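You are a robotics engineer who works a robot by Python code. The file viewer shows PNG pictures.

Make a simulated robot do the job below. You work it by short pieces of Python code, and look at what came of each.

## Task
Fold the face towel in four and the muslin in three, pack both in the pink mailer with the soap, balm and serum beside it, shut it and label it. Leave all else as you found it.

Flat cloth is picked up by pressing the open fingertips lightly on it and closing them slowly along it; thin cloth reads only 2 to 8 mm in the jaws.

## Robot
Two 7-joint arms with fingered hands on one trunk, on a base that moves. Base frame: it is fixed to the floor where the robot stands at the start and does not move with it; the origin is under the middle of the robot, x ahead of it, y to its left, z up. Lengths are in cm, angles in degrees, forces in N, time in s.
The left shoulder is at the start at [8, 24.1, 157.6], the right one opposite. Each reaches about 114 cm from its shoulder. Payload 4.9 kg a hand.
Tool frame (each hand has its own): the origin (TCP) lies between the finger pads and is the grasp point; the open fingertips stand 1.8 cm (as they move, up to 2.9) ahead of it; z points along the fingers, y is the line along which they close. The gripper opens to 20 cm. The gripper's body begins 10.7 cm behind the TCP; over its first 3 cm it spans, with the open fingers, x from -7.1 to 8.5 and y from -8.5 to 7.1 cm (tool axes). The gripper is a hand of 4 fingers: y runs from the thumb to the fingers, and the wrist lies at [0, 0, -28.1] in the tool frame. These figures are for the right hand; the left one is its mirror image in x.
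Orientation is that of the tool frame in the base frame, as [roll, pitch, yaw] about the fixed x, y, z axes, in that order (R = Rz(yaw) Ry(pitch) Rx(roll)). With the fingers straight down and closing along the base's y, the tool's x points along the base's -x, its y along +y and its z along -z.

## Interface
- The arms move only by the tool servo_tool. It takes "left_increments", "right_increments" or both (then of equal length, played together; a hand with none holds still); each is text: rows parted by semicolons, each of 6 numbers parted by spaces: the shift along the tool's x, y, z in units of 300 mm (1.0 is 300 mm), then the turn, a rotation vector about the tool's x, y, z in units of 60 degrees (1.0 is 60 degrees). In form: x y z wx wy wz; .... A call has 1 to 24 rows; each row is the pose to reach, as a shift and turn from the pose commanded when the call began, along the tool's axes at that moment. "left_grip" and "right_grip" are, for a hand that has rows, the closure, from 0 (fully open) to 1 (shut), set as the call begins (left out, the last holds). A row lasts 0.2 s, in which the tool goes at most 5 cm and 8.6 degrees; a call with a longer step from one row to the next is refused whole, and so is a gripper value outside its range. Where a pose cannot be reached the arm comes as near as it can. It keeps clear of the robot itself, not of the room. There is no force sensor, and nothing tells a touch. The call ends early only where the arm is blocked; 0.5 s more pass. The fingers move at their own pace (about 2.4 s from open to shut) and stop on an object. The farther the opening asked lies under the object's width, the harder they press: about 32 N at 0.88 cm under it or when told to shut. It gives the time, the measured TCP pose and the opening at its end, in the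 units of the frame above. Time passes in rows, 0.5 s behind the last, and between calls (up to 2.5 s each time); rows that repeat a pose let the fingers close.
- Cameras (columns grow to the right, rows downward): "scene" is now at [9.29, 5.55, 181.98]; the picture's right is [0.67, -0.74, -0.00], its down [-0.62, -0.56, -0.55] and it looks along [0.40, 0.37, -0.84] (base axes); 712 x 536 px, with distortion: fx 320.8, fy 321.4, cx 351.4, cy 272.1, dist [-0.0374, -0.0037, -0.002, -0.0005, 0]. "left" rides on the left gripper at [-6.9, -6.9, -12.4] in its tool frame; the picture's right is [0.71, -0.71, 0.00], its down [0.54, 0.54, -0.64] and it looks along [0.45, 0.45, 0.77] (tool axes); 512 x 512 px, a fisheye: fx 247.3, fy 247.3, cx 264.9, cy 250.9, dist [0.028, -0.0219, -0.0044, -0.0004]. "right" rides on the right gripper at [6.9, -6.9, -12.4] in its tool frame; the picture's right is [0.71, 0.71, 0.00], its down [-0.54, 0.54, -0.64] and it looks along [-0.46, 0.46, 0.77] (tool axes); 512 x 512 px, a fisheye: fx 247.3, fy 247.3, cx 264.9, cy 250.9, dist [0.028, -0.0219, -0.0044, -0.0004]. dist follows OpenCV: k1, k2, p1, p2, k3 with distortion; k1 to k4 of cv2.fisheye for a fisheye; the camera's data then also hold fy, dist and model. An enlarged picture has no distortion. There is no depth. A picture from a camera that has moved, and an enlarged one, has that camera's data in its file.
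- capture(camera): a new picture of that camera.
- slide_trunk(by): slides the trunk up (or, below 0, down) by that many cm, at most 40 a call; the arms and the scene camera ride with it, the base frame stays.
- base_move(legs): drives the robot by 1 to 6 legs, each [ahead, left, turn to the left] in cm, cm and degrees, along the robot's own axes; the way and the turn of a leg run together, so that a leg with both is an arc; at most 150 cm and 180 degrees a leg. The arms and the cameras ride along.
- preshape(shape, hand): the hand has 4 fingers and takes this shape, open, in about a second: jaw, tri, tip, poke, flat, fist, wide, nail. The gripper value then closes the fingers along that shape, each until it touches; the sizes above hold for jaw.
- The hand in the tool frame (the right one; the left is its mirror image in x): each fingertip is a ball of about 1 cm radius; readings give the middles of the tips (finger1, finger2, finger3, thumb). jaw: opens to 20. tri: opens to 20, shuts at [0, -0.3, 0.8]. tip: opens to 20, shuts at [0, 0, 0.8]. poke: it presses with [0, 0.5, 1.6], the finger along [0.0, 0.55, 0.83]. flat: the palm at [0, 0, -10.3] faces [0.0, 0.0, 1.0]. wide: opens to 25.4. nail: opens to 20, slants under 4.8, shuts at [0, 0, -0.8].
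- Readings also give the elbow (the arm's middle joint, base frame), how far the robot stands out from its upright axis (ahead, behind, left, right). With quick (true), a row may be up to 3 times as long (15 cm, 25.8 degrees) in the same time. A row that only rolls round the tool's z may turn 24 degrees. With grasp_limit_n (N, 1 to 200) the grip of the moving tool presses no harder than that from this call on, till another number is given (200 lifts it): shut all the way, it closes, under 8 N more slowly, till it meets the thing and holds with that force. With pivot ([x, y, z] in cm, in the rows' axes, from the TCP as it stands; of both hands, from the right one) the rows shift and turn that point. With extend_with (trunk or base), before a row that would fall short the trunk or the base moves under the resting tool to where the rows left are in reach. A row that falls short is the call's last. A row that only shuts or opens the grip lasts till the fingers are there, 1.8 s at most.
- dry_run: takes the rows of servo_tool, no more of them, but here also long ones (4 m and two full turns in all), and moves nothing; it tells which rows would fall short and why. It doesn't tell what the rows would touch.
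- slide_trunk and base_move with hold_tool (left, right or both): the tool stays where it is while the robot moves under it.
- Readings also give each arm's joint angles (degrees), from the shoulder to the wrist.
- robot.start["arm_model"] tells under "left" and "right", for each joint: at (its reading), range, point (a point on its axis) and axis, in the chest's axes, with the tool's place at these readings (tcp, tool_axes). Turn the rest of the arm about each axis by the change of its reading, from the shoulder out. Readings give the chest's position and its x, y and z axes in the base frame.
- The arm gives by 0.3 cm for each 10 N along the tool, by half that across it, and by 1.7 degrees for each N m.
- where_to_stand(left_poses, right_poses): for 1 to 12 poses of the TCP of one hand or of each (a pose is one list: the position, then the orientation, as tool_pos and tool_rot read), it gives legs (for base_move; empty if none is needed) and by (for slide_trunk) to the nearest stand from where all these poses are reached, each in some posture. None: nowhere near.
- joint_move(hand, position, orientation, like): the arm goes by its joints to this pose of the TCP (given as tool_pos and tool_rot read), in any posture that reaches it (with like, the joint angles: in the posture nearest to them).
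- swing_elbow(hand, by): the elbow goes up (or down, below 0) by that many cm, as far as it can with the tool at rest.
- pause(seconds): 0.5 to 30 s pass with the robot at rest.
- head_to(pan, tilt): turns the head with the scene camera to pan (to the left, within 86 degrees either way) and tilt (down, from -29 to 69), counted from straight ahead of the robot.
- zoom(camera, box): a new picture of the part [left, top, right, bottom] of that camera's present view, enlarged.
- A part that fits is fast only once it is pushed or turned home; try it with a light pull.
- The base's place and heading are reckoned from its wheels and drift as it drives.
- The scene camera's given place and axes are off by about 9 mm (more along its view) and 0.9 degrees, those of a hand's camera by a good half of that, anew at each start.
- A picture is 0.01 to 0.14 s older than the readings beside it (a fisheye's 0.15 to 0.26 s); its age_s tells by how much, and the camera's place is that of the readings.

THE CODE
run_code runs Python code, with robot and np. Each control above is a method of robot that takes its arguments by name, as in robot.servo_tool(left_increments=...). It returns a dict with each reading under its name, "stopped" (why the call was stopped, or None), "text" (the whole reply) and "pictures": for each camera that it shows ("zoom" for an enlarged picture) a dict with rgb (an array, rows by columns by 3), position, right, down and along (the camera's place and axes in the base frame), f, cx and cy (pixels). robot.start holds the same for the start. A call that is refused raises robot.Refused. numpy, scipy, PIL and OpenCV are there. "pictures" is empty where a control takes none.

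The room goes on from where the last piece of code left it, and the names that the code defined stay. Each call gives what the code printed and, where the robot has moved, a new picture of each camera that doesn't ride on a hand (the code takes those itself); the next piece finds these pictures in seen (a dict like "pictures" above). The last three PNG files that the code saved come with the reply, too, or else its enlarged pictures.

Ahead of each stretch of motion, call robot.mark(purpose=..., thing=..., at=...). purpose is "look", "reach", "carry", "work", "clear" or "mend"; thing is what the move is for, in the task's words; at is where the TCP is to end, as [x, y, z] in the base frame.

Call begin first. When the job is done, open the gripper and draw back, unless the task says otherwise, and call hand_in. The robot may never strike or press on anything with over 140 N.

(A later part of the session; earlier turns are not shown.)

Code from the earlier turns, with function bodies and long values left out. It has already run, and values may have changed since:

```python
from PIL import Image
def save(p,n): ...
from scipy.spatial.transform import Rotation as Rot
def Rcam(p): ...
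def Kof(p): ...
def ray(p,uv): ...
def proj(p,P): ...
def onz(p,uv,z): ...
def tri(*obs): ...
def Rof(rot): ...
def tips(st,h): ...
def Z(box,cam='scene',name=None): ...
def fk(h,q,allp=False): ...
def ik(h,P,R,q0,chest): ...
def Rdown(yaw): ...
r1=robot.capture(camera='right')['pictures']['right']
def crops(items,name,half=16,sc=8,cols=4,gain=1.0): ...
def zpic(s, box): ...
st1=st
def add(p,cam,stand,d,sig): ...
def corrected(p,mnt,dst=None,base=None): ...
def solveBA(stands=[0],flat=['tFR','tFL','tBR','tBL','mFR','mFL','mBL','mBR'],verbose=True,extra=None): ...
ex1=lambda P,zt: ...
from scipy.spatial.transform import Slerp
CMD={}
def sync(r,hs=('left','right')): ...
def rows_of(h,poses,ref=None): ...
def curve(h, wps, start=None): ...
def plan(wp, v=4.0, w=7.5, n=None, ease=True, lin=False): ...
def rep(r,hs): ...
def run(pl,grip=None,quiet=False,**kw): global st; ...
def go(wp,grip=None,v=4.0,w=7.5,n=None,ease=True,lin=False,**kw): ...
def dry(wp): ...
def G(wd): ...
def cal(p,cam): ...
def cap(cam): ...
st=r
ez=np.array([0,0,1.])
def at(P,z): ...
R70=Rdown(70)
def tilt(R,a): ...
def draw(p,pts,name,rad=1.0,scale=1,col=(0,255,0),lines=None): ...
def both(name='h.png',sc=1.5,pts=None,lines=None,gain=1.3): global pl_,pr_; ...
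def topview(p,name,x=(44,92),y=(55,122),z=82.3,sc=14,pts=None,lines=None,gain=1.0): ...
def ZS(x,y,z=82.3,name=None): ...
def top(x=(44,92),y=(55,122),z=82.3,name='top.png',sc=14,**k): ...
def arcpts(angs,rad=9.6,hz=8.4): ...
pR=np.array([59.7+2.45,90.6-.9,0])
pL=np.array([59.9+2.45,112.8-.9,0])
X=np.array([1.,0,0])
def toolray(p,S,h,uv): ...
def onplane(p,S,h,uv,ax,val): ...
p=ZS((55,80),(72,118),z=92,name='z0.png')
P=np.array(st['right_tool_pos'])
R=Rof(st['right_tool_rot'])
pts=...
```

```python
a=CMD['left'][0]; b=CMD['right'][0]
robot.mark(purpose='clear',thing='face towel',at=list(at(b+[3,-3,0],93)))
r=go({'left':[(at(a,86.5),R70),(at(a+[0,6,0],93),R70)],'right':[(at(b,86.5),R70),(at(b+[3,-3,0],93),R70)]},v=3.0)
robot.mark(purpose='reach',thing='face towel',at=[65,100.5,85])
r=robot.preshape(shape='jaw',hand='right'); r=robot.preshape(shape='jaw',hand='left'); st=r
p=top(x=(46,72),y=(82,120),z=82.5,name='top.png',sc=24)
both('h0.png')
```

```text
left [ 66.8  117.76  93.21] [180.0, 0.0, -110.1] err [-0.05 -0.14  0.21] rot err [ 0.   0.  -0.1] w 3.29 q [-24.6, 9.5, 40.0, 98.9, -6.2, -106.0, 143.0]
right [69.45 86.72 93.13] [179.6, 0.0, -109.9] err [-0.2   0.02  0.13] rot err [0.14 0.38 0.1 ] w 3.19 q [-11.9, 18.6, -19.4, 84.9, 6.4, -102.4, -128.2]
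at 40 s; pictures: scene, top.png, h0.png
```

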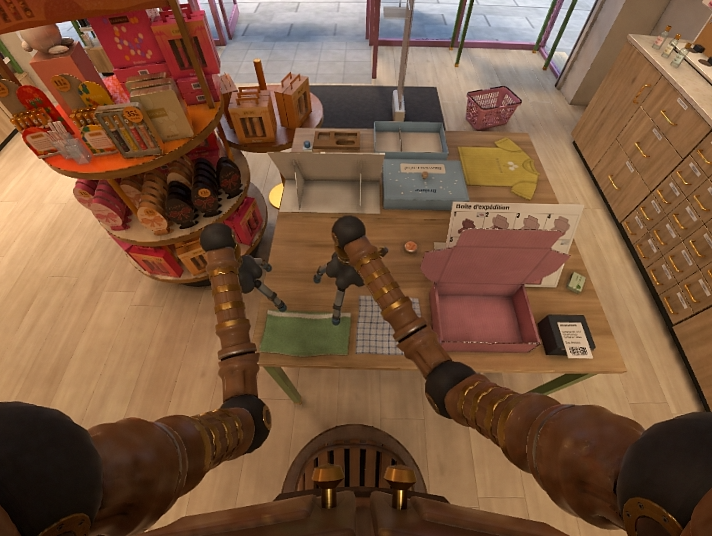

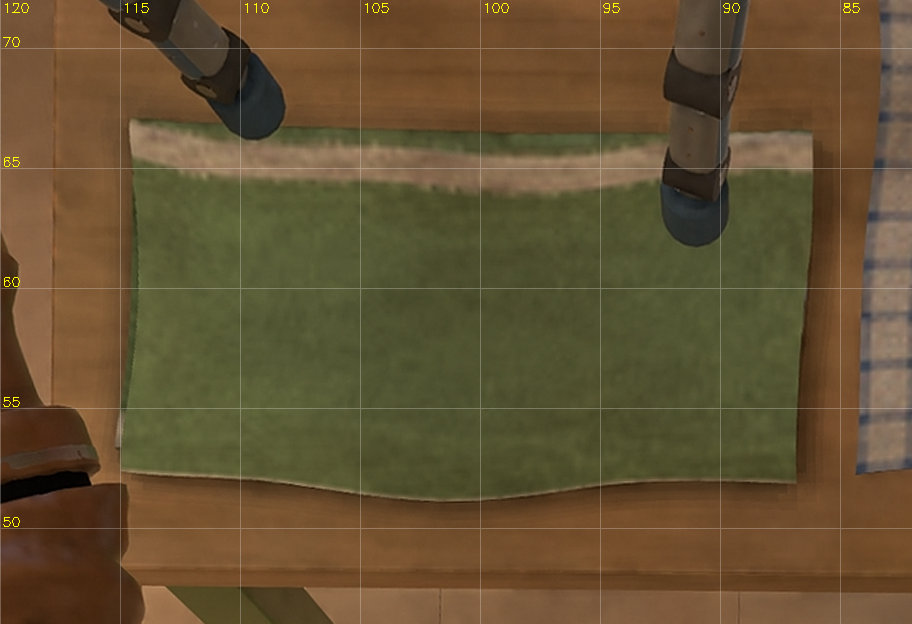

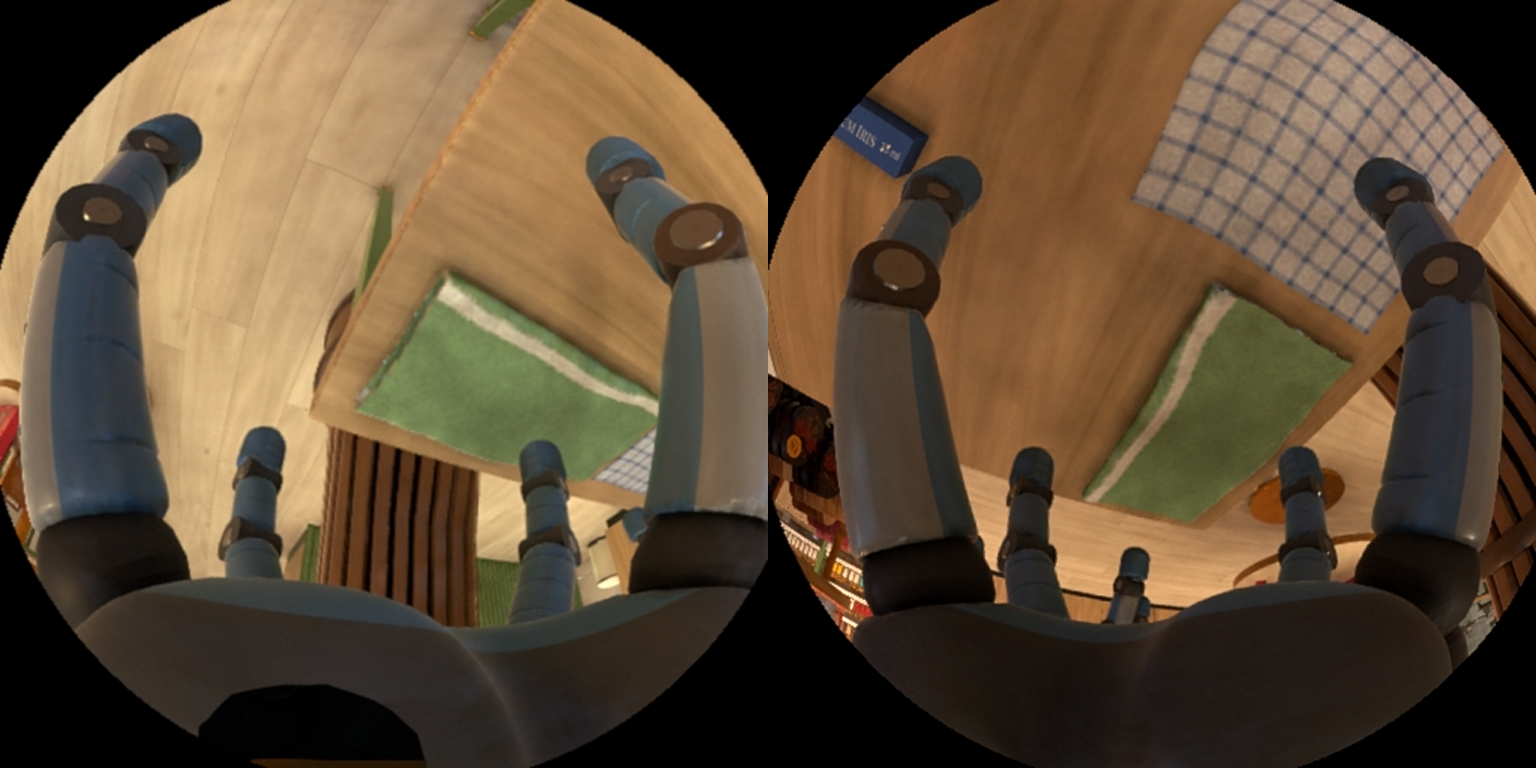

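```python
def fingerpts(wd):
    rt=wd/2+1
    rk=np.interp(rt,[1,2.6,6,11],[5.3,6.5,8.0,9.2]); rd=np.interp(rt,[1,2.6,6,11],[2.6,4.1,6.9,10.6])
    return [(4.6,-12.0,1.5),(rk,-5.4,1.55),(rd,-2.0,1.35),(rt,0.8,1.15)]
def handsph(h,P,R,wd,shape='jaw',cam=True):
    S=[]
    for i,(dx,dy) in enumerate([(1,0),(0,1),(-1,0),(0,-1)]):
        F=np.array(fingerpts(wd))
        if shape=='tip' and dy==0: F=np.array([(4.6,-12,1.5),(10.2,-7,1.55),(13,-3.9,1.35),(14.6,-1.3,1.15)]) if wd>0.5 else np.array(fingerpts(21))
        for a,b in zip(F[:-1],F[1:]):
            for t in np.linspace(0,1,6)[1:]:
                r,z,q=a+(b-a)*t; S.append((dx*r,dy*r,z,q))
        for z in (-12.5,-14.5): S.append((dx*4.7,dy*4.7,z,2.35))
    S+=[(0,0,-14.5,4.5),(0,0,-19,3.8),(0,0,-23,3.8),(0,0,-28.1,4.5)]
    sx=1 if h=='right' else -1
    if cam: S+=[(sx*7.4,-7.4,-13.3,1.7),(sx*6,-6,-16,1.2),(sx*4.5,-4.5,-18,1.2)]
    S=np.array(S); return np.c_[np.array(P)+S[:,:3]@R.T,S[:,3]]
def gap(A,B): return (np.linalg.norm(A[:,None,:3]-B[None,:,:3],axis=2)-A[:,None,3]-B[None,:,3]).min()
def Raxis(ax,deg): return Rot.from_rotvec(np.array(ax,float)/np.linalg.norm(ax)*np.radians(deg)).as_matrix()
def lean(R,out,deg):  # wrist leans toward horizontal direction out
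    return Raxis(np.cross(ez,out),deg)@R
def pinchpose(C,R,out,wd):
    # C: midpoint between the centres of the two outer tips
    rt=wd/2+1; T=np.array([[rt,0,.8],[0,rt,.8],[-rt,0,.8],[0,-rt,.8]])@R.T
    k=np.argsort(T[:,2])[:2]; return np.array(C)-T[k].mean(0)
ux=np.array([11.3,-0.4,0]); ux/=np.linalg.norm(ux); yawS=np.degrees(np.arctan2(ux[1],ux[0]))
zc=82.58+1.0
CF=np.array([65.3,100.45,zc]); CN=np.array([53.9,100.85,zc])
for thF,thN in [(25,25),(25,35),(20,40),(30,30),(22,45)]:
    RF=lean(Rdown(45+yawS),ux,thF); RN=lean(Rdown(-45+yawS),-ux,thN)
    f=lambda h,C,R,wd: handsph(h,pinchpose(C,R,None,wd),R,wd)
    q,e=ik('right',pinchpose(CF,RF,None,7.4),RF,np.array(st['right_joint angles']),st['chest position'])
    q2,e2=ik('left',pinchpose(CN,RN,None,7.4),RN,np.array([0,-10,0,100,0,-80,40]),st['chest position'])
    print(thF,thN,'both open %.2f, far shut %.2f, near shut %.2f, both shut %.2f'%(gap(f('right',CF,RF,7.4),f('left',CN,RN,7.4)),gap(f('right',CF,RF,1.6),f('left',CN,RN,7.4)),gap(f('right',CF,RF,7.4),f('left',CN,RN,1.6)),gap(f('right',CF,RF,1.6),f('left',CN,RN,1.6))),q.round(),e.round(2),q2.round(),e2.round(2))
RF=lean(Rdown(45+yawS),ux,25); RN=lean(Rdown(-45+yawS),-ux,35)
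r=dry({'right':[(pinchpose(CF,RF,None,2)+[0,0,10],RF)],'left':[(pinchpose(CN,RN,None,2)+[0,0,10],RN)]})
```

```text
25 25 both open -2.53, far shut 0.81, near shut 0.81, both shut 3.68 [-32.  39.  -8.  37.  21. -95. -97.] 0.0 [ -1. -22.  -8. 113.  -6. -66.  53.] 0.0
25 35 both open -2.01, far shut 1.45, near shut 1.55, both shut 4.72 [-32.  39.  -8.  37.  21. -95. -97.] 0.0 [  1. -28.  -9. 113.  -9. -51.  53.] 0.0
20 40 both open -1.85, far shut 1.24, near shut 1.52, both shut 4.68 [-31.  34. -10.  47.  19. -96. -95.] 0.0 [  2. -30. -10. 113. -10. -43.  52.] 0.0
30 30 both open -2.20, far shut 1.54, near shut 1.54, both shut 4.70 [ -33.   49.   -5.   15.   22.  -90. -103.] 0.02 [ -1. -25.  -9. 113.  -7. -59.  53.] 0.0
22 45 both open -1.44, far shut 1.72, near shut 1.77, both shut 4.90 [-32.  36.  -9.  43.  20. -96. -96.] 0.0 [  5. -33. -11. 112. -10. -35.  51.] 0.0
every row is in reach
left fingertips at the last pose, as now bent (base frame): [[61.1, 92.6, 99.1], [61.5, 108.1, 99.0], [48.8, 108.7, 90.1], [48.3, 93.1, 90.1]]
right fingertips at the last pose, as now bent (base frame): [[56.6, 92.9, 97.5], [57.1, 108.4, 97.5], [71.2, 108.0, 90.9], [70.7, 92.4, 90.9]]
at 40 s; pictures: scene
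```

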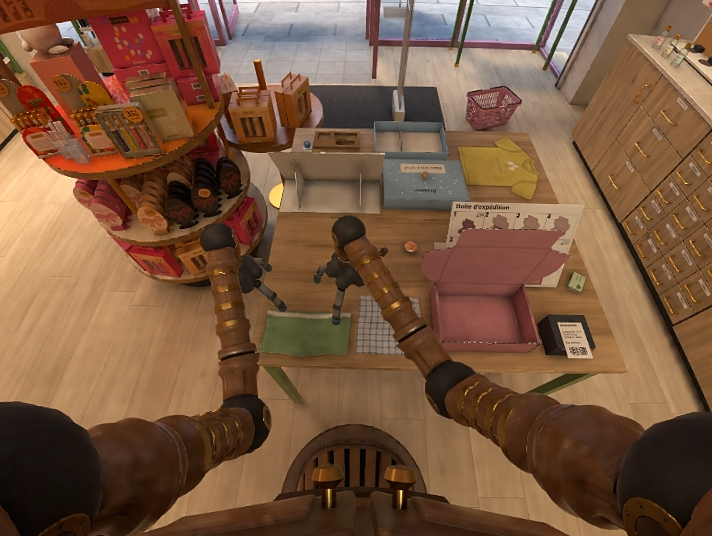

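```python
RF=lean(Rdown(45+yawS),ux,26); RN=lean(Rdown(-45+yawS),-ux,32); W0=7.4
PF=pinchpose(CF,RF,None,W0); PN=pinchpose(CN,RN,None,W0)
def check(pl,w0,w1,shape={'left':'jaw','right':'jaw'},obst=None):
    N=len(next(iter(pl.values()))); g=[];zm=[];ob=[]
    for i in range(N):
        S={}
        for h in ('left','right'):
            a=w0[h]; b=w1[h]; d=min(abs(b-a),max(0,8.0*0.2*(i+0.5))); wd=a+np.sign(b-a)*d
            P,R=pl[h][i] if h in pl else CMD[h]; S[h]=handsph(h,P,R,wd,shape[h])
        g.append(gap(S['left'],S['right'])); zm.append(min((S[h][:,2]-S[h][:,3]).min() for h in pl))
        if obst is not None: ob.append(min(gap(S[h],obst) for h in pl))
    print('rows',N,'hand gap min %.1f at %d'%(min(g),np.argmin(g)),'lowest %.1f'%min(zm),('obst %.1f at %d'%(min(ob),np.argmin(ob))) if ob else '')
def drypl(pl):
    N=len(next(iter(pl.values()))); idx=np.unique(np.linspace(0,N-1,min(N,24)).round().astype(int))
    r=robot.dry_run(**{h+'_increments':rows_of(h,[x[i] for i in idx]) for h,x in pl.items()}); print(r['text'].split('\nleft fingertips')[0].split('\nright fingertips')[0])
def mid(Ra,Rb,t): return Slerp([0,1],Rot.from_matrix([Ra,Rb]))(t).as_matrix()
wp={'right':[(np.array([66,90,92.5]),mid(CMD['right'][1],RF,.5)),(PF+[0,-1.5,5],mid(CMD['right'][1],RF,.9)),(PF+[0,0,1.5],RF)],
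    'left':[(np.array([56,116,94]),mid(CMD['left'][1],RN,.55)),(PN+[-7,5,7],mid(CMD['left'][1],RN,.88)),(PN+[-6,1,5],RN)]}
pl=plan(wp); check(pl,dict(left=20,right=20),dict(left=W0,right=W0)); drypl(pl)
```

```text
rows 20 hand gap min 3.9 at 15 lowest 83.9 
every row is in reach
at 40 s; pictures: scene
```

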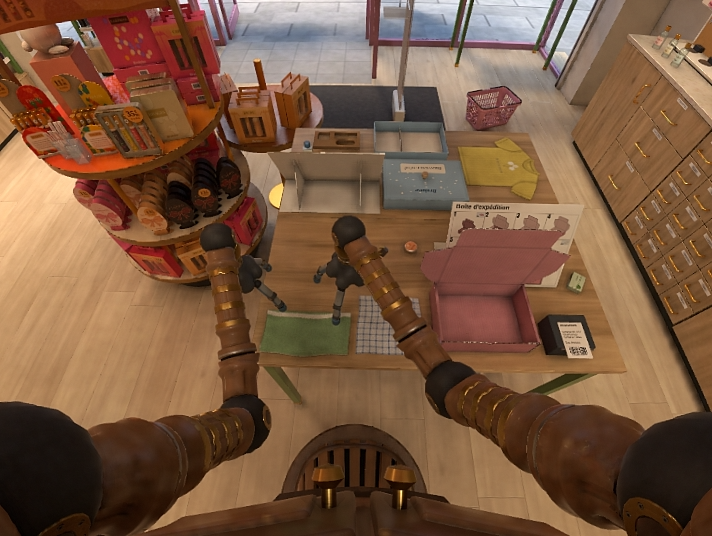

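```python
robot.mark(purpose='reach',thing='face towel',at=list(PF))
r=run(pl,grip=G(W0),grasp_limit_n=12); print(tips(r,'right'),r['chest position'])
r=go({'right':[(PF-[0,0,.22],RF)]},v=0.8); print(tips(r,'right'))
both('h0.png'); p=ZS((46,76),(84,118),name='z0.png')
```

```text
right [ 62.56 100.45  87.3 ] [160.8, -18.3, -134.0] err [-0.11 -0.09  0.04] rot err [-0.06  0.29 -0.08] w 7.28 q [-30.1, 38.2, -10.7, 40.7, 23.2, -98.9, -96.0]
left [ 50.19 101.66  91.28] [156.2, 21.9, 128.0] err [-0.1  -0.11  0.26] rot err [ 0.06  0.09 -0.29] w 7.32 q [-54.9, -37.5, 16.6, 125.8, -11.8, -65.3, 89.1]
[[ 59.15  97.34  88.04]
 [ 59.4  103.98  88.07]
 [ 65.34 103.69  85.07]
 [ 64.98  97.09  85.08]] [9.06, 84.42, 157.63]
right [ 62.63 100.6   85.83] [160.9, -18.3, -134.0] err [-0.04  0.06  0.29] rot err [-0.13  0.22 -0.05] w 7.29 q [-30.5, 39.6, -10.8, 36.0, 23.3, -95.7, -97.0]
[[ 59.22  97.48  86.57]
 [ 59.46 104.13  86.6 ]
 [ 65.28 103.68  83.65]
 [ 65.03  97.3   83.7 ]]
at 45 s; pictures: scene, h0.png, z0.png
```

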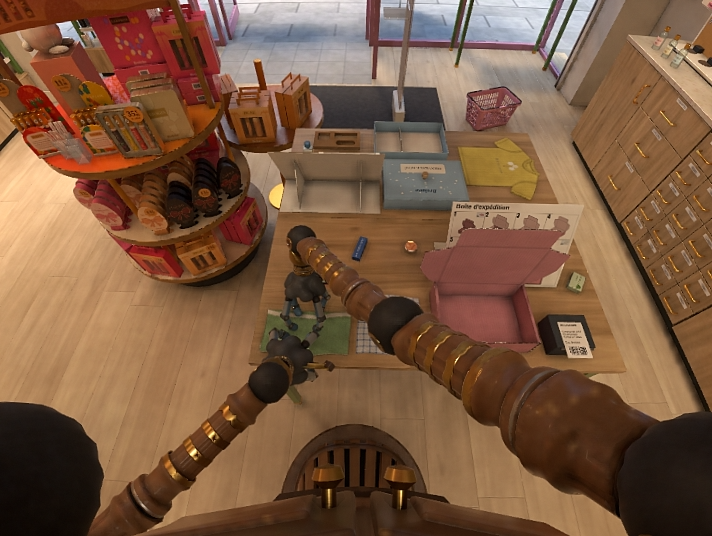

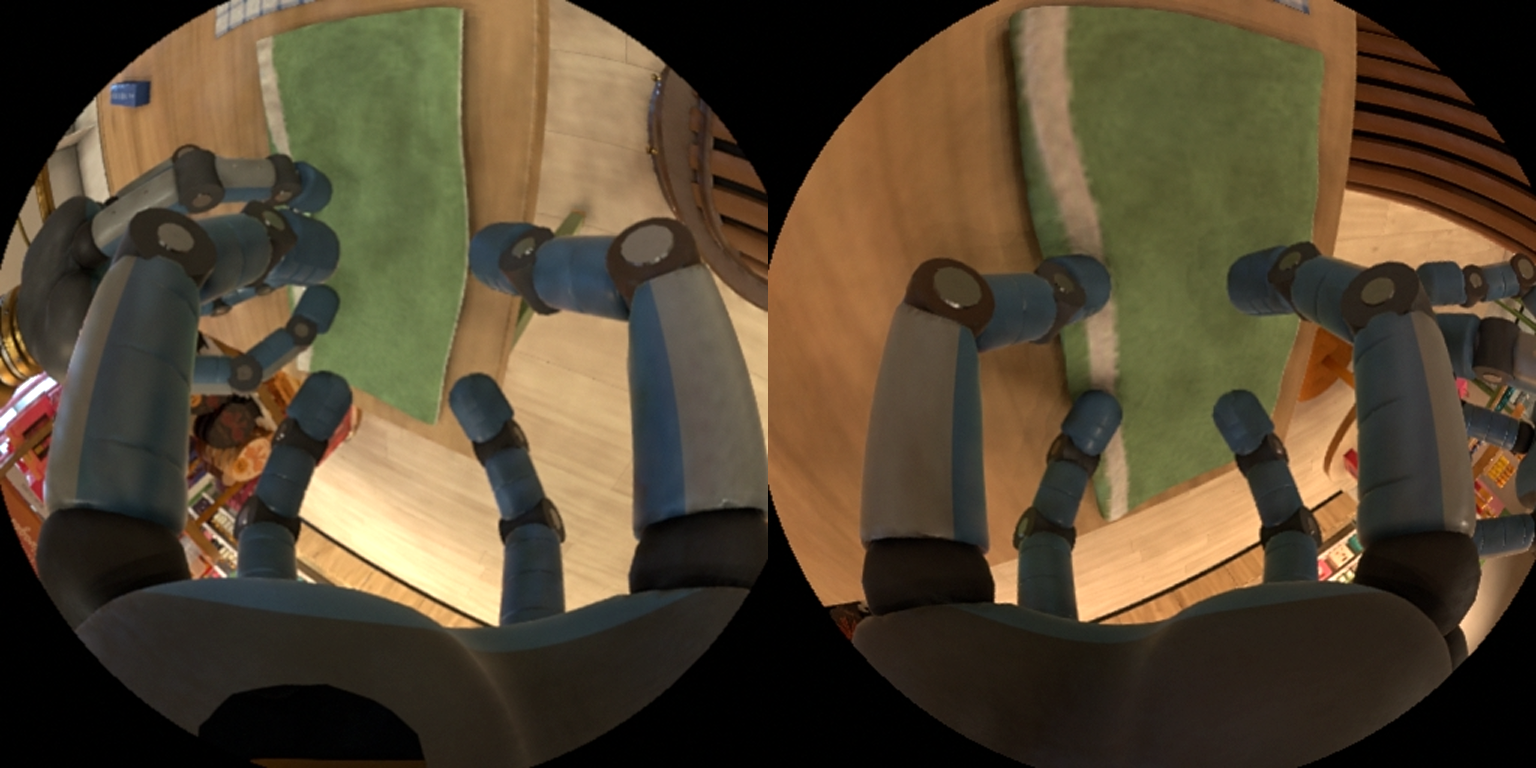

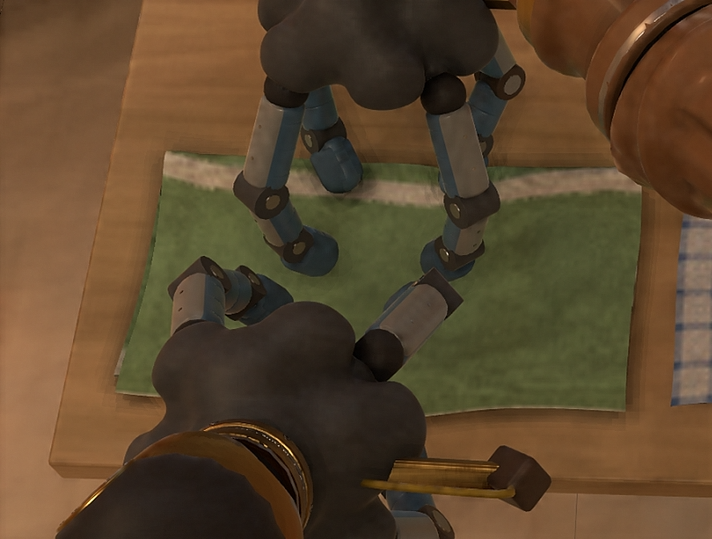

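```python
def pinch(spec,widths,last,press=0.2,limit=12):
    # spec {hand:(C,R)}
    for wd in widths:
        pl={h:[(pinchpose(C,R,None,wd)-[0,0,press],R)] for h,(C,R) in spec.items()}
        r=run(pl,grip=G(wd),quiet=True,grasp_limit_n=limit)
        print(wd,[(r[h+'_width'],round(r[h+'_tool_pos'][2]-CMD[h][0][2],2)) for h in spec],r['clock'])
    pl={h:[(pinchpose(C,R,None,last)-[0,0,press*0.7],R)]*2 for h,(C,R) in spec.items()}
    r=run(pl,grip=1.0,grasp_limit_n=limit)
    for h in spec: print(np.array(r[h+'_fingertips']).tolist())
    return r
robot.mark(purpose='work',thing='face towel',at=list(pinchpose(CF,RF,None,1.7)))
r=pinch({'right':(CF,RF)},[6.0,4.6,3.2],1.9,press=0.16)
both('h0.png'); p=ZS((46,76),(84,118),name='z0.png')
```

```text
6.0 [(6.21, np.float64(0.17))] 46.1
4.6 [(4.3, np.float64(-0.05))] 47.4
3.2 [(3.0, np.float64(0.17))] 49.2
right [ 64.39 100.5   84.84] [160.8, -18.4, -134.0] err [-0.02  0.02  0.05] rot err [-0.13  0.36 -0.08] w 2.36 q [-31.2, 46.4, -10.5, 21.6, 23.8, -89.0, -100.6]
[[1.08, -0.14, 0.3], [-0.22, 1.22, 0.29], [-1.38, 0.19, 0.37], [-0.03, -1.49, 0.5]]
at 50 s; pictures: scene, h0.png, z0.png
```

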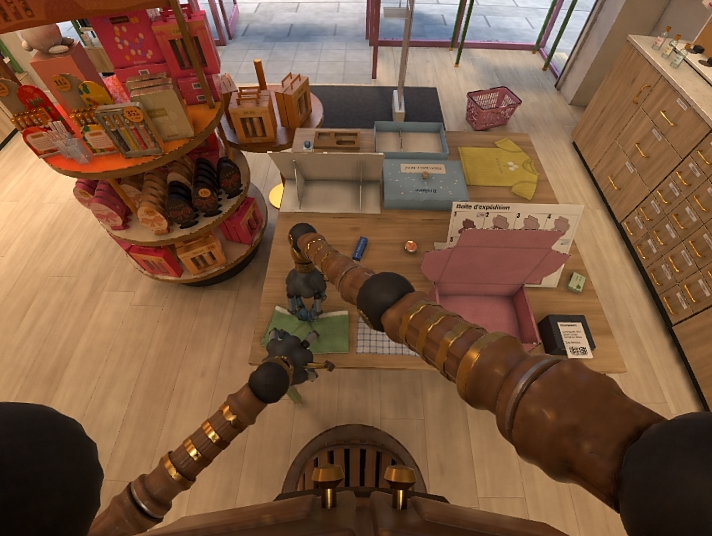

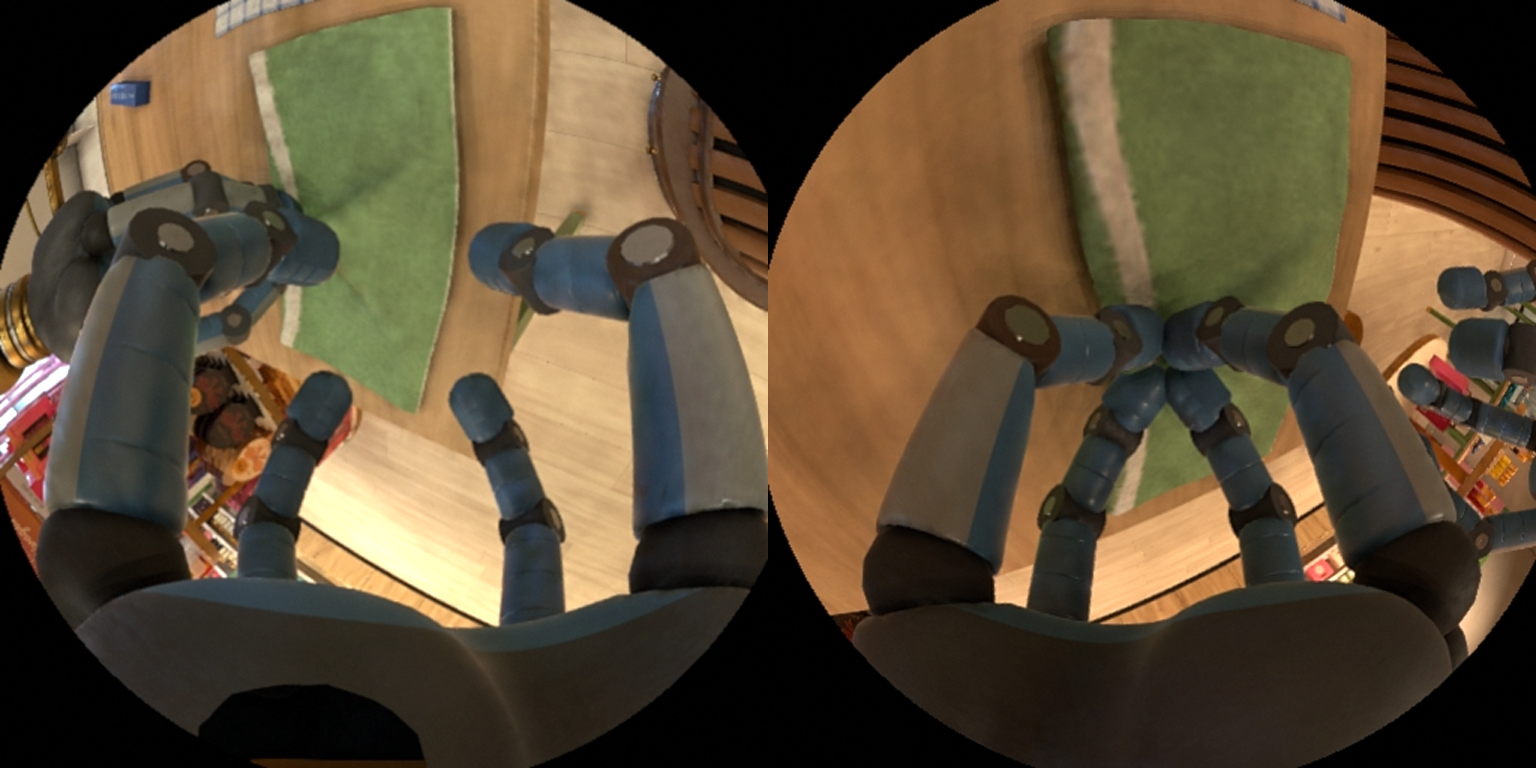

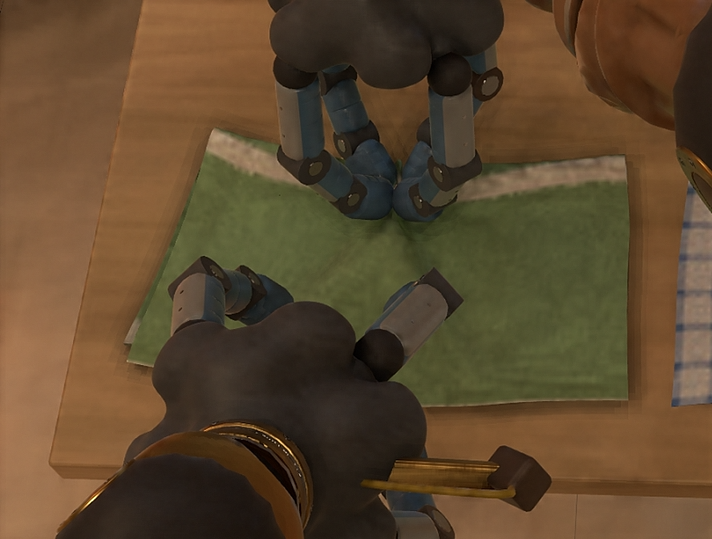

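```python
p=top(x=(46,72),y=(82,120),z=82.5,name='top.png',sc=24)
cr=cal(pr_,'right'); cl=cal(pl_,'left')
for n,uv in [('farR',(250,53)),('nearR',(453,9)),('nearL',(417,411)),('farL',(283,345)),('near mid',(459,230)),('near',(450,290)),('near',(459,160))]: print(n,onz(cl,np.array(uv)/1.5,82.55))
print(tips(st,'right'))
a=robot.zoom(camera='right',box=[200,170,330,300])['pictures']['zoom']; b=robot.zoom(camera='left',box=[150,90,340,280])['pictures']['zoom']
Image.fromarray(np.clip(np.hstack([b['rgb'],a['rgb']])*1.6,0,255).astype(np.uint8)).save('z0.png')
```

```text
farR [68.54 86.68 82.55]
nearR [52.54 87.   82.55]
nearL [ 54.46 114.84  82.55]
farL [ 69.83 113.6   82.55]
near mid [51.98 99.67 82.55]
near [ 52.33 103.55  82.55]
near [52.16 95.7  82.55]
[[ 63.63  99.66  84.87]
 [ 63.67 101.55  84.89]
 [ 65.02 101.59  84.13]
 [ 65.09  99.44  83.92]]
at 50 s; pictures: top.png, z0.png
```

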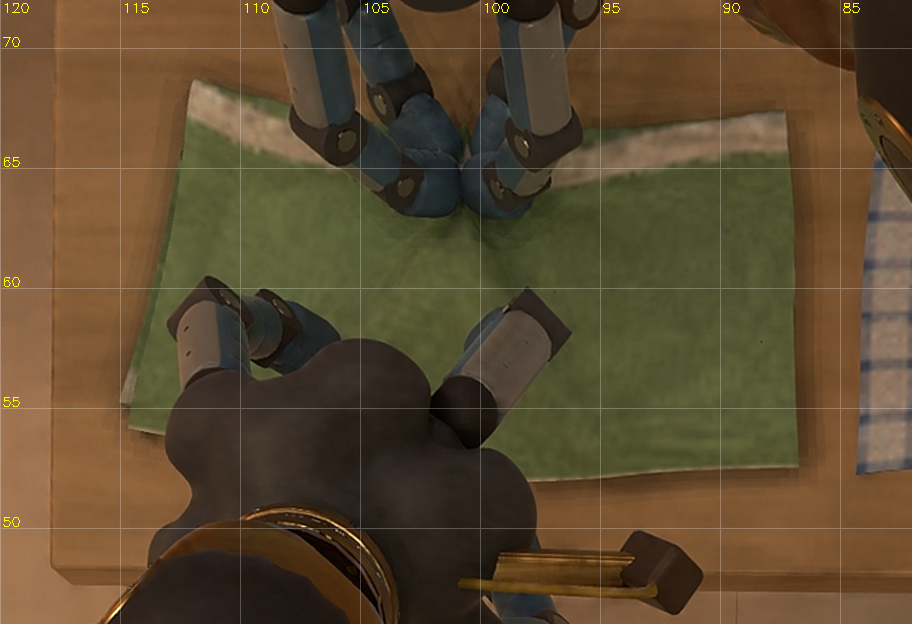

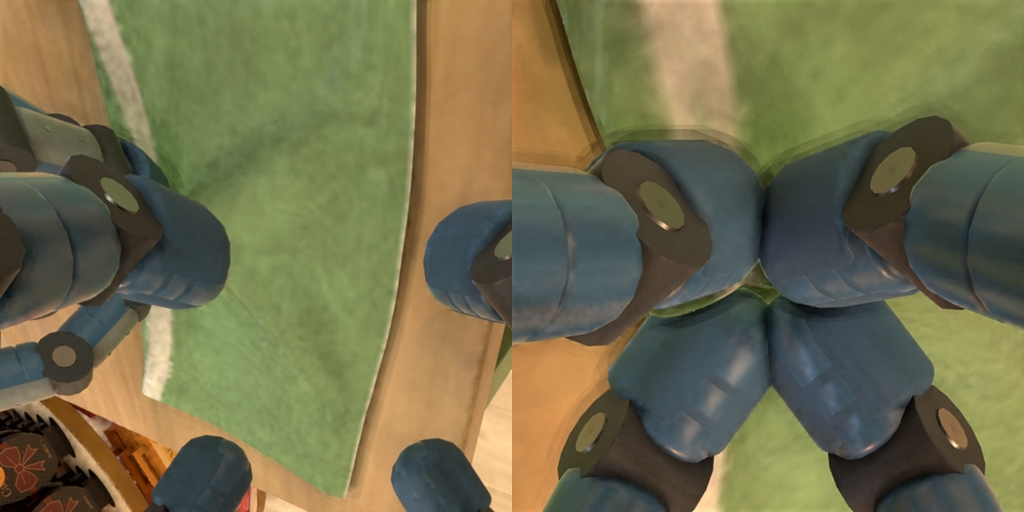

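```python
CN=np.array([55.1,101.2,zc])
A=handsph('right',np.array(st['right_tool_pos']),RF,0.8)
for thN in (32,36,40):
  for wd in (7.4,8.0):
    R=lean(Rdown(-45+yawS),-ux,thN); print(thN,wd,round(gap(A,handsph('left',pinchpose(CN,R,None,wd),R,wd)),2))
```

```text
32 7.4 0.33
32 8.0 0.03
36 7.4 0.5
36 8.0 0.16
40 7.4 0.7
40 8.0 0.39
at 50 s; pictures: none, as the robot has not moved
```

```python
RN=lean(Rdown(-45+yawS),-ux,39); PN=pinchpose(CN,RN,None,W0)
pl=plan({'left':[(PN+[-2,0,2],RN),(PN+[0,0,-.2],RN)]},v=1.5); check(pl,dict(left=W0,right=.8),dict(left=W0,right=.8))
robot.mark(purpose='reach',thing='face towel',at=list(PN))
r=run(pl); print(tips(r,'left')); both('h0.png')
```

```text
rows 7 hand gap min 0.7 at 6 lowest 82.2 
left [ 57.05 100.99  86.37] [150.5, 26.4, 126.0] err [-0.13 -0.14  0.28] rot err [-0.14  0.23  0.04] w 7.29 q [-55.0, -31.0, 19.5, 112.6, -16.7, -52.7, 90.3]
[[ 60.04  97.51  87.89]
 [ 60.17 104.09  87.8 ]
 [ 55.12 104.34  83.68]
 [ 54.97  97.82  83.71]]
at 52 s; pictures: scene, h0.png
```

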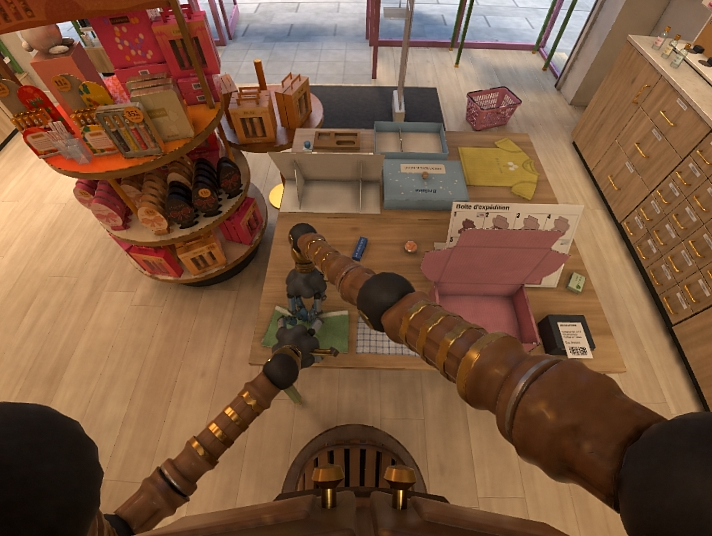

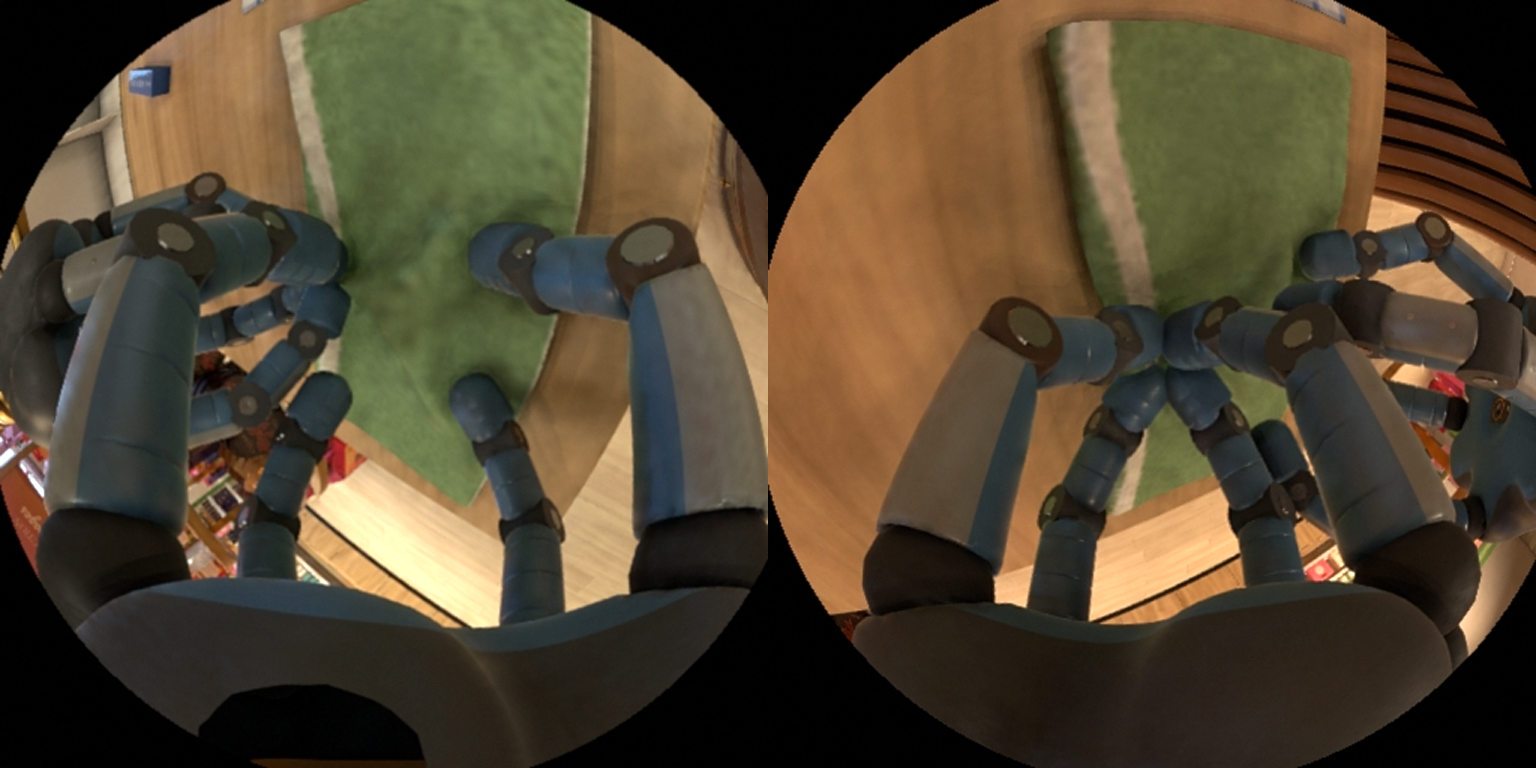

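```python
robot.mark(purpose='work',thing='face towel',at=list(pinchpose(CN,RN,None,1.5)))
r=pinch({'left':(CN,RN)},[6.3,5.2,4.1,3.0],1.6,press=0.25)
both('h0.png'); p=ZS((46,76),(84,118),name='z0.png'); print(tips(r,'left'))
```

```text
6.3 [(5.86, np.float64(0.18))] 53.1
5.2 [(4.58, np.float64(0.23))] 54.4
4.1 [(3.86, np.float64(0.18))] 55.1
3.0 [(3.23, np.float64(0.13))] 55.8
left [ 55.43 101.05  85.  ] [150.5, 26.5, 125.8] err [-0.16 -0.13  0.17] rot err [-0.22  0.17 -0.16] w 2.46 q [-54.6, -32.3, 17.5, 111.7, -19.0, -51.1, 93.2]
[[-1.13, -0.06, 0.23], [0.01, 1.02, 0.24], [1.1, -0.09, 0.24], [-0.05, -1.32, 0.39]]
[[ 56.13 100.18  85.3 ]
 [ 56.16 101.75  85.26]
 [ 54.95 101.78  84.28]
 [ 54.94 100.1   84.14]]
at 57 s; pictures: scene, h0.png, z0.png
```

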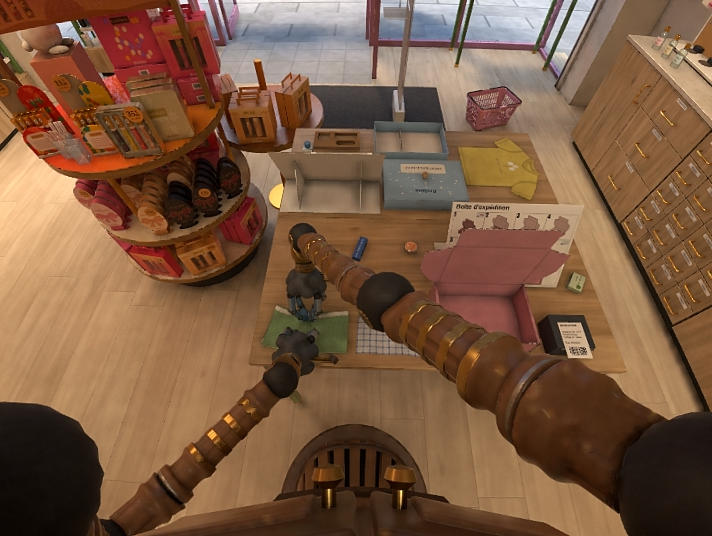

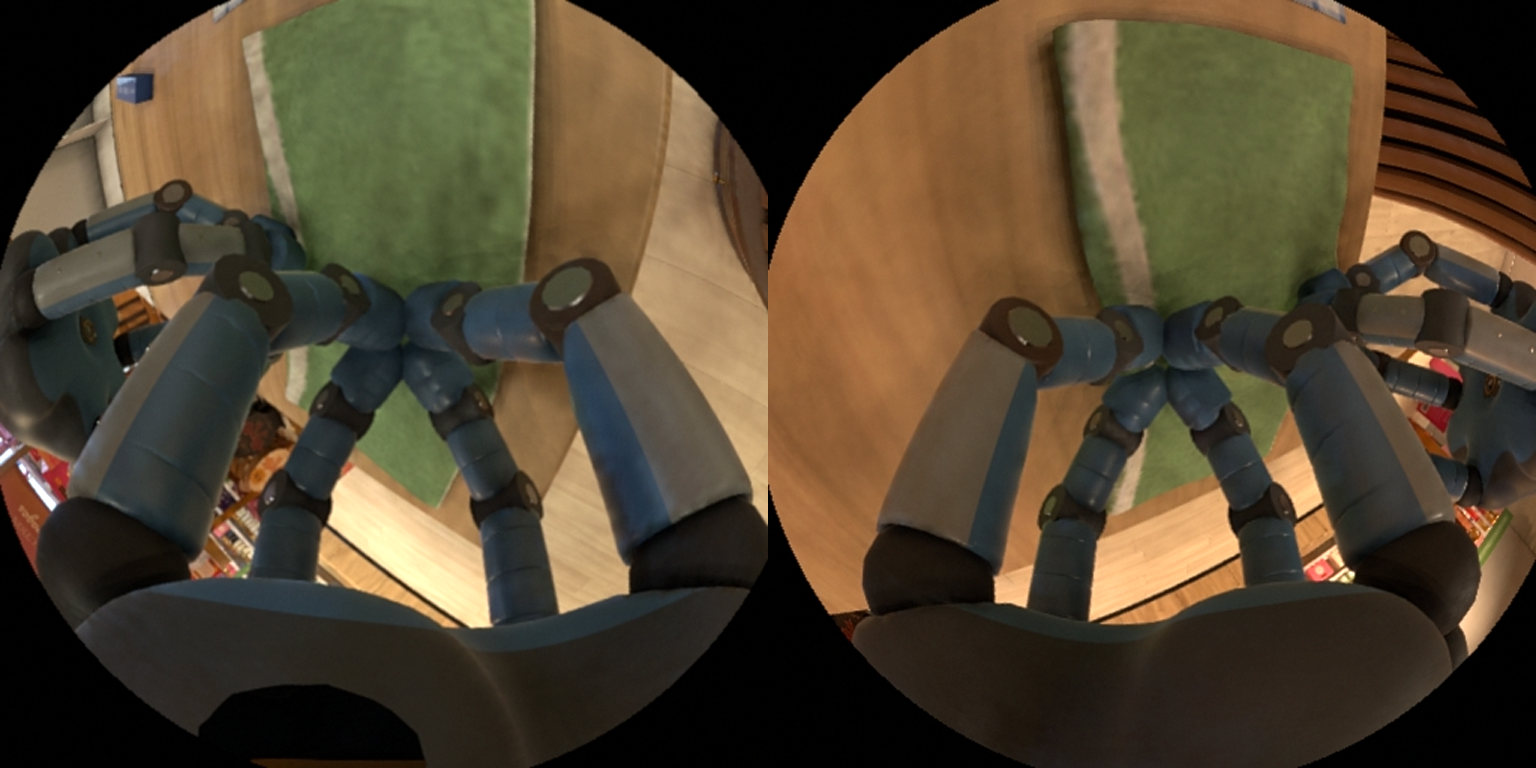

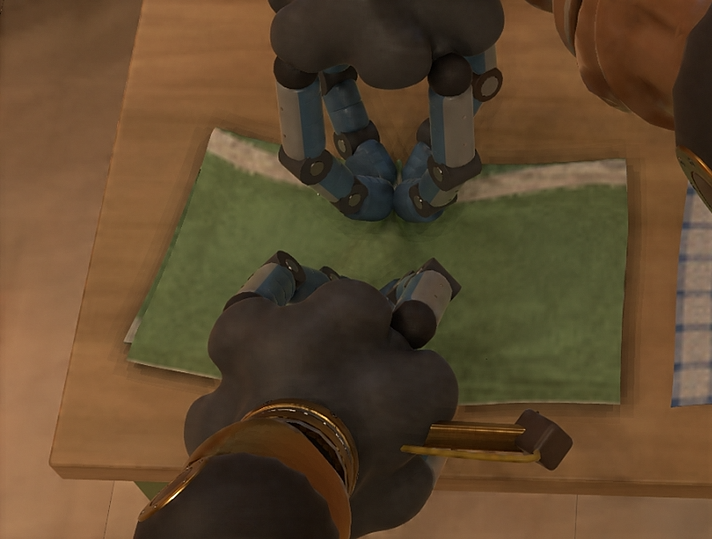

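```python
CMD['left']=(CMD['left'][0]+[-0.1,-0.15,0.19],CMD['left'][1])
CMD['right']=(CMD['right'][0]+[-0.1,0,0.03],Rot.from_rotvec(np.radians([-0.1,0.28,-0.05])).as_matrix()@CMD['right'][1])
robot.mark(purpose='mend',thing='face towel',at=list(PN))
pl={'left':[(pinchpose(CN,RN,None,5)+[-.3,0,.6],RN),(PN+[-.2,0,.5],RN),(PN+[0,0,.3],RN),(PN+[0,0,.2],RN),(PN+[0,0,0],RN),(PN+[0,0,-.25],RN)]}
r=run(pl,grip=G(W0)); print(tips(r,'left'))
```

```text
left [ 57.18 101.19  86.27] [150.5, 26.4, 125.9] err [0.   0.06 0.23] rot err [-0.14  0.23 -0.06] w 7.33 q [-54.9, -31.0, 19.7, 112.3, -16.5, -52.4, 90.2]
[[ 60.07  97.73  87.74]
 [ 60.31 104.44  87.72]
 [ 55.36 104.61  83.63]
 [ 55.06  97.99  83.69]]
at 58 s; pictures: scene
```

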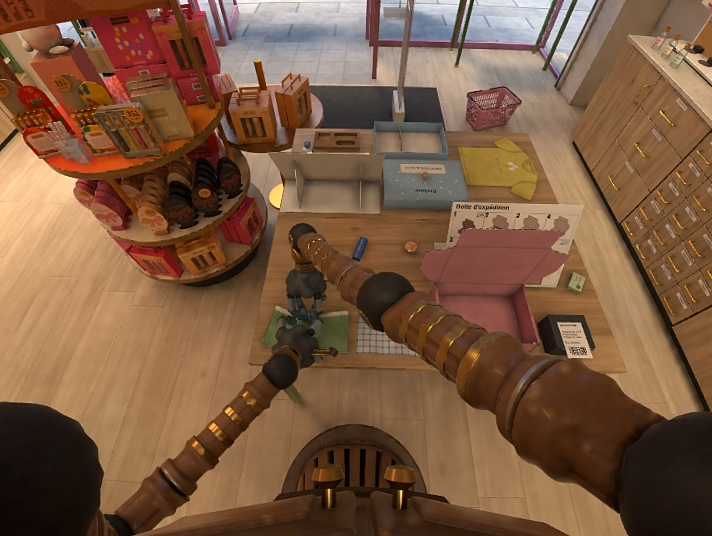

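```python
robot.mark(purpose='work',thing='face towel',at=list(pinchpose(CN,RN,None,1.5)))
r=pinch({'left':(CN,RN)},[6.3,5.2,4.1,3.0],1.6,press=0.3)
both('h0.png'); p=ZS((46,76),(84,118),name='z0.png'); print(tips(r,'left'))
```

```text
6.3 [(5.95, np.float64(-0.04))] 59.2
5.2 [(5.0, np.float64(0.04))] 60.3
4.1 [(4.42, np.float64(-0.05))] 61.0
3.0 [(3.45, np.float64(0.01))] 61.8
left [ 55.65 101.16  84.84] [150.4, 26.4, 126.0] err [ 0.06 -0.02  0.05] rot err [-0.08  0.16  0.09] w 2.71 q [-54.4, -32.2, 17.6, 111.3, -18.9, -50.7, 93.0]
[[-0.94, -0.04, 0.11], [0.0, 1.16, 0.22], [1.51, 0.29, 0.25], [0.03, -1.74, 0.45]]
[[ 56.19 100.45  85.15]
 [ 56.45 101.95  85.18]
 [ 55.18 102.45  84.1 ]
 [ 54.92  99.97  83.71]]
at 63 s; pictures: scene, h0.png, z0.png
```

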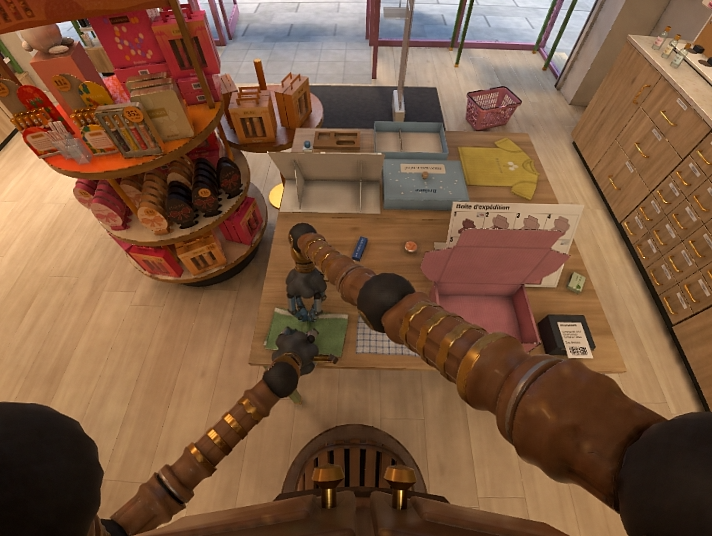

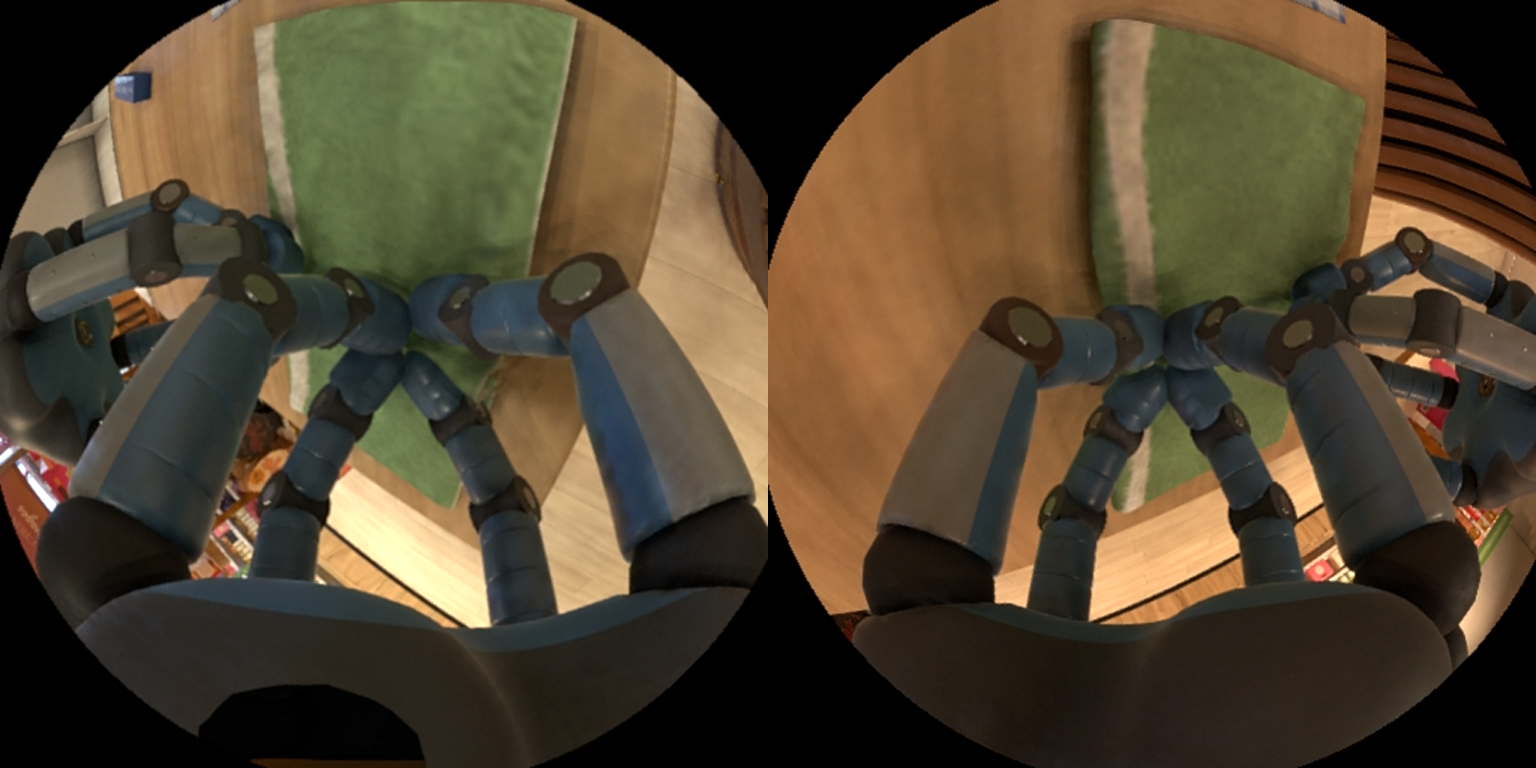

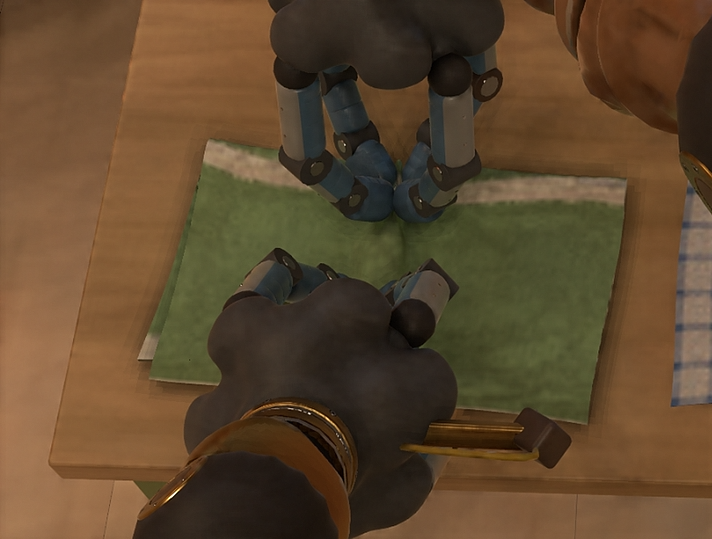

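```python
a=CMD['left'][0]; b=CMD['right'][0]
robot.mark(purpose='work',thing='face towel',at=list(b+[0,0,6]))
r=go({'left':[(a+[0,0,6],RN)],'right':[(b+[0,0,6],RF)]},v=1.3)
print(r['left_fingertips'],r['right_fingertips'])
both('h0.png'); p=ZS((46,76),(84,118),name='z0.png')
```

```text
left [ 55.49 101.22  90.8 ] [150.3, 26.4, 126.0] err [-0.1   0.04  0.01] rot err [-0.03  0.08  0.13] w 2.08 q [-54.7, -33.9, 18.7, 120.4, -16.0, -57.8, 89.7]
right [ 64.19 100.46  90.88] [161.0, -18.1, -134.1] err [-0.12 -0.02  0.06] rot err [-0.05  0.01 -0.11] w 2.15 q [-28.9, 38.7, -10.8, 45.1, 23.2, -103.5, -95.1]
[[-0.82, -0.13, 0.25], [0.11, 1.16, 0.38], [1.57, 0.37, 0.49], [0.01, -1.53, 0.63]] [[1.1, -0.25, 0.44], [-0.12, 1.24, 0.38], [-1.23, 0.21, 0.4], [-0.03, -1.49, 0.5]]
at 65 s; pictures: scene, h0.png, z0.png
```

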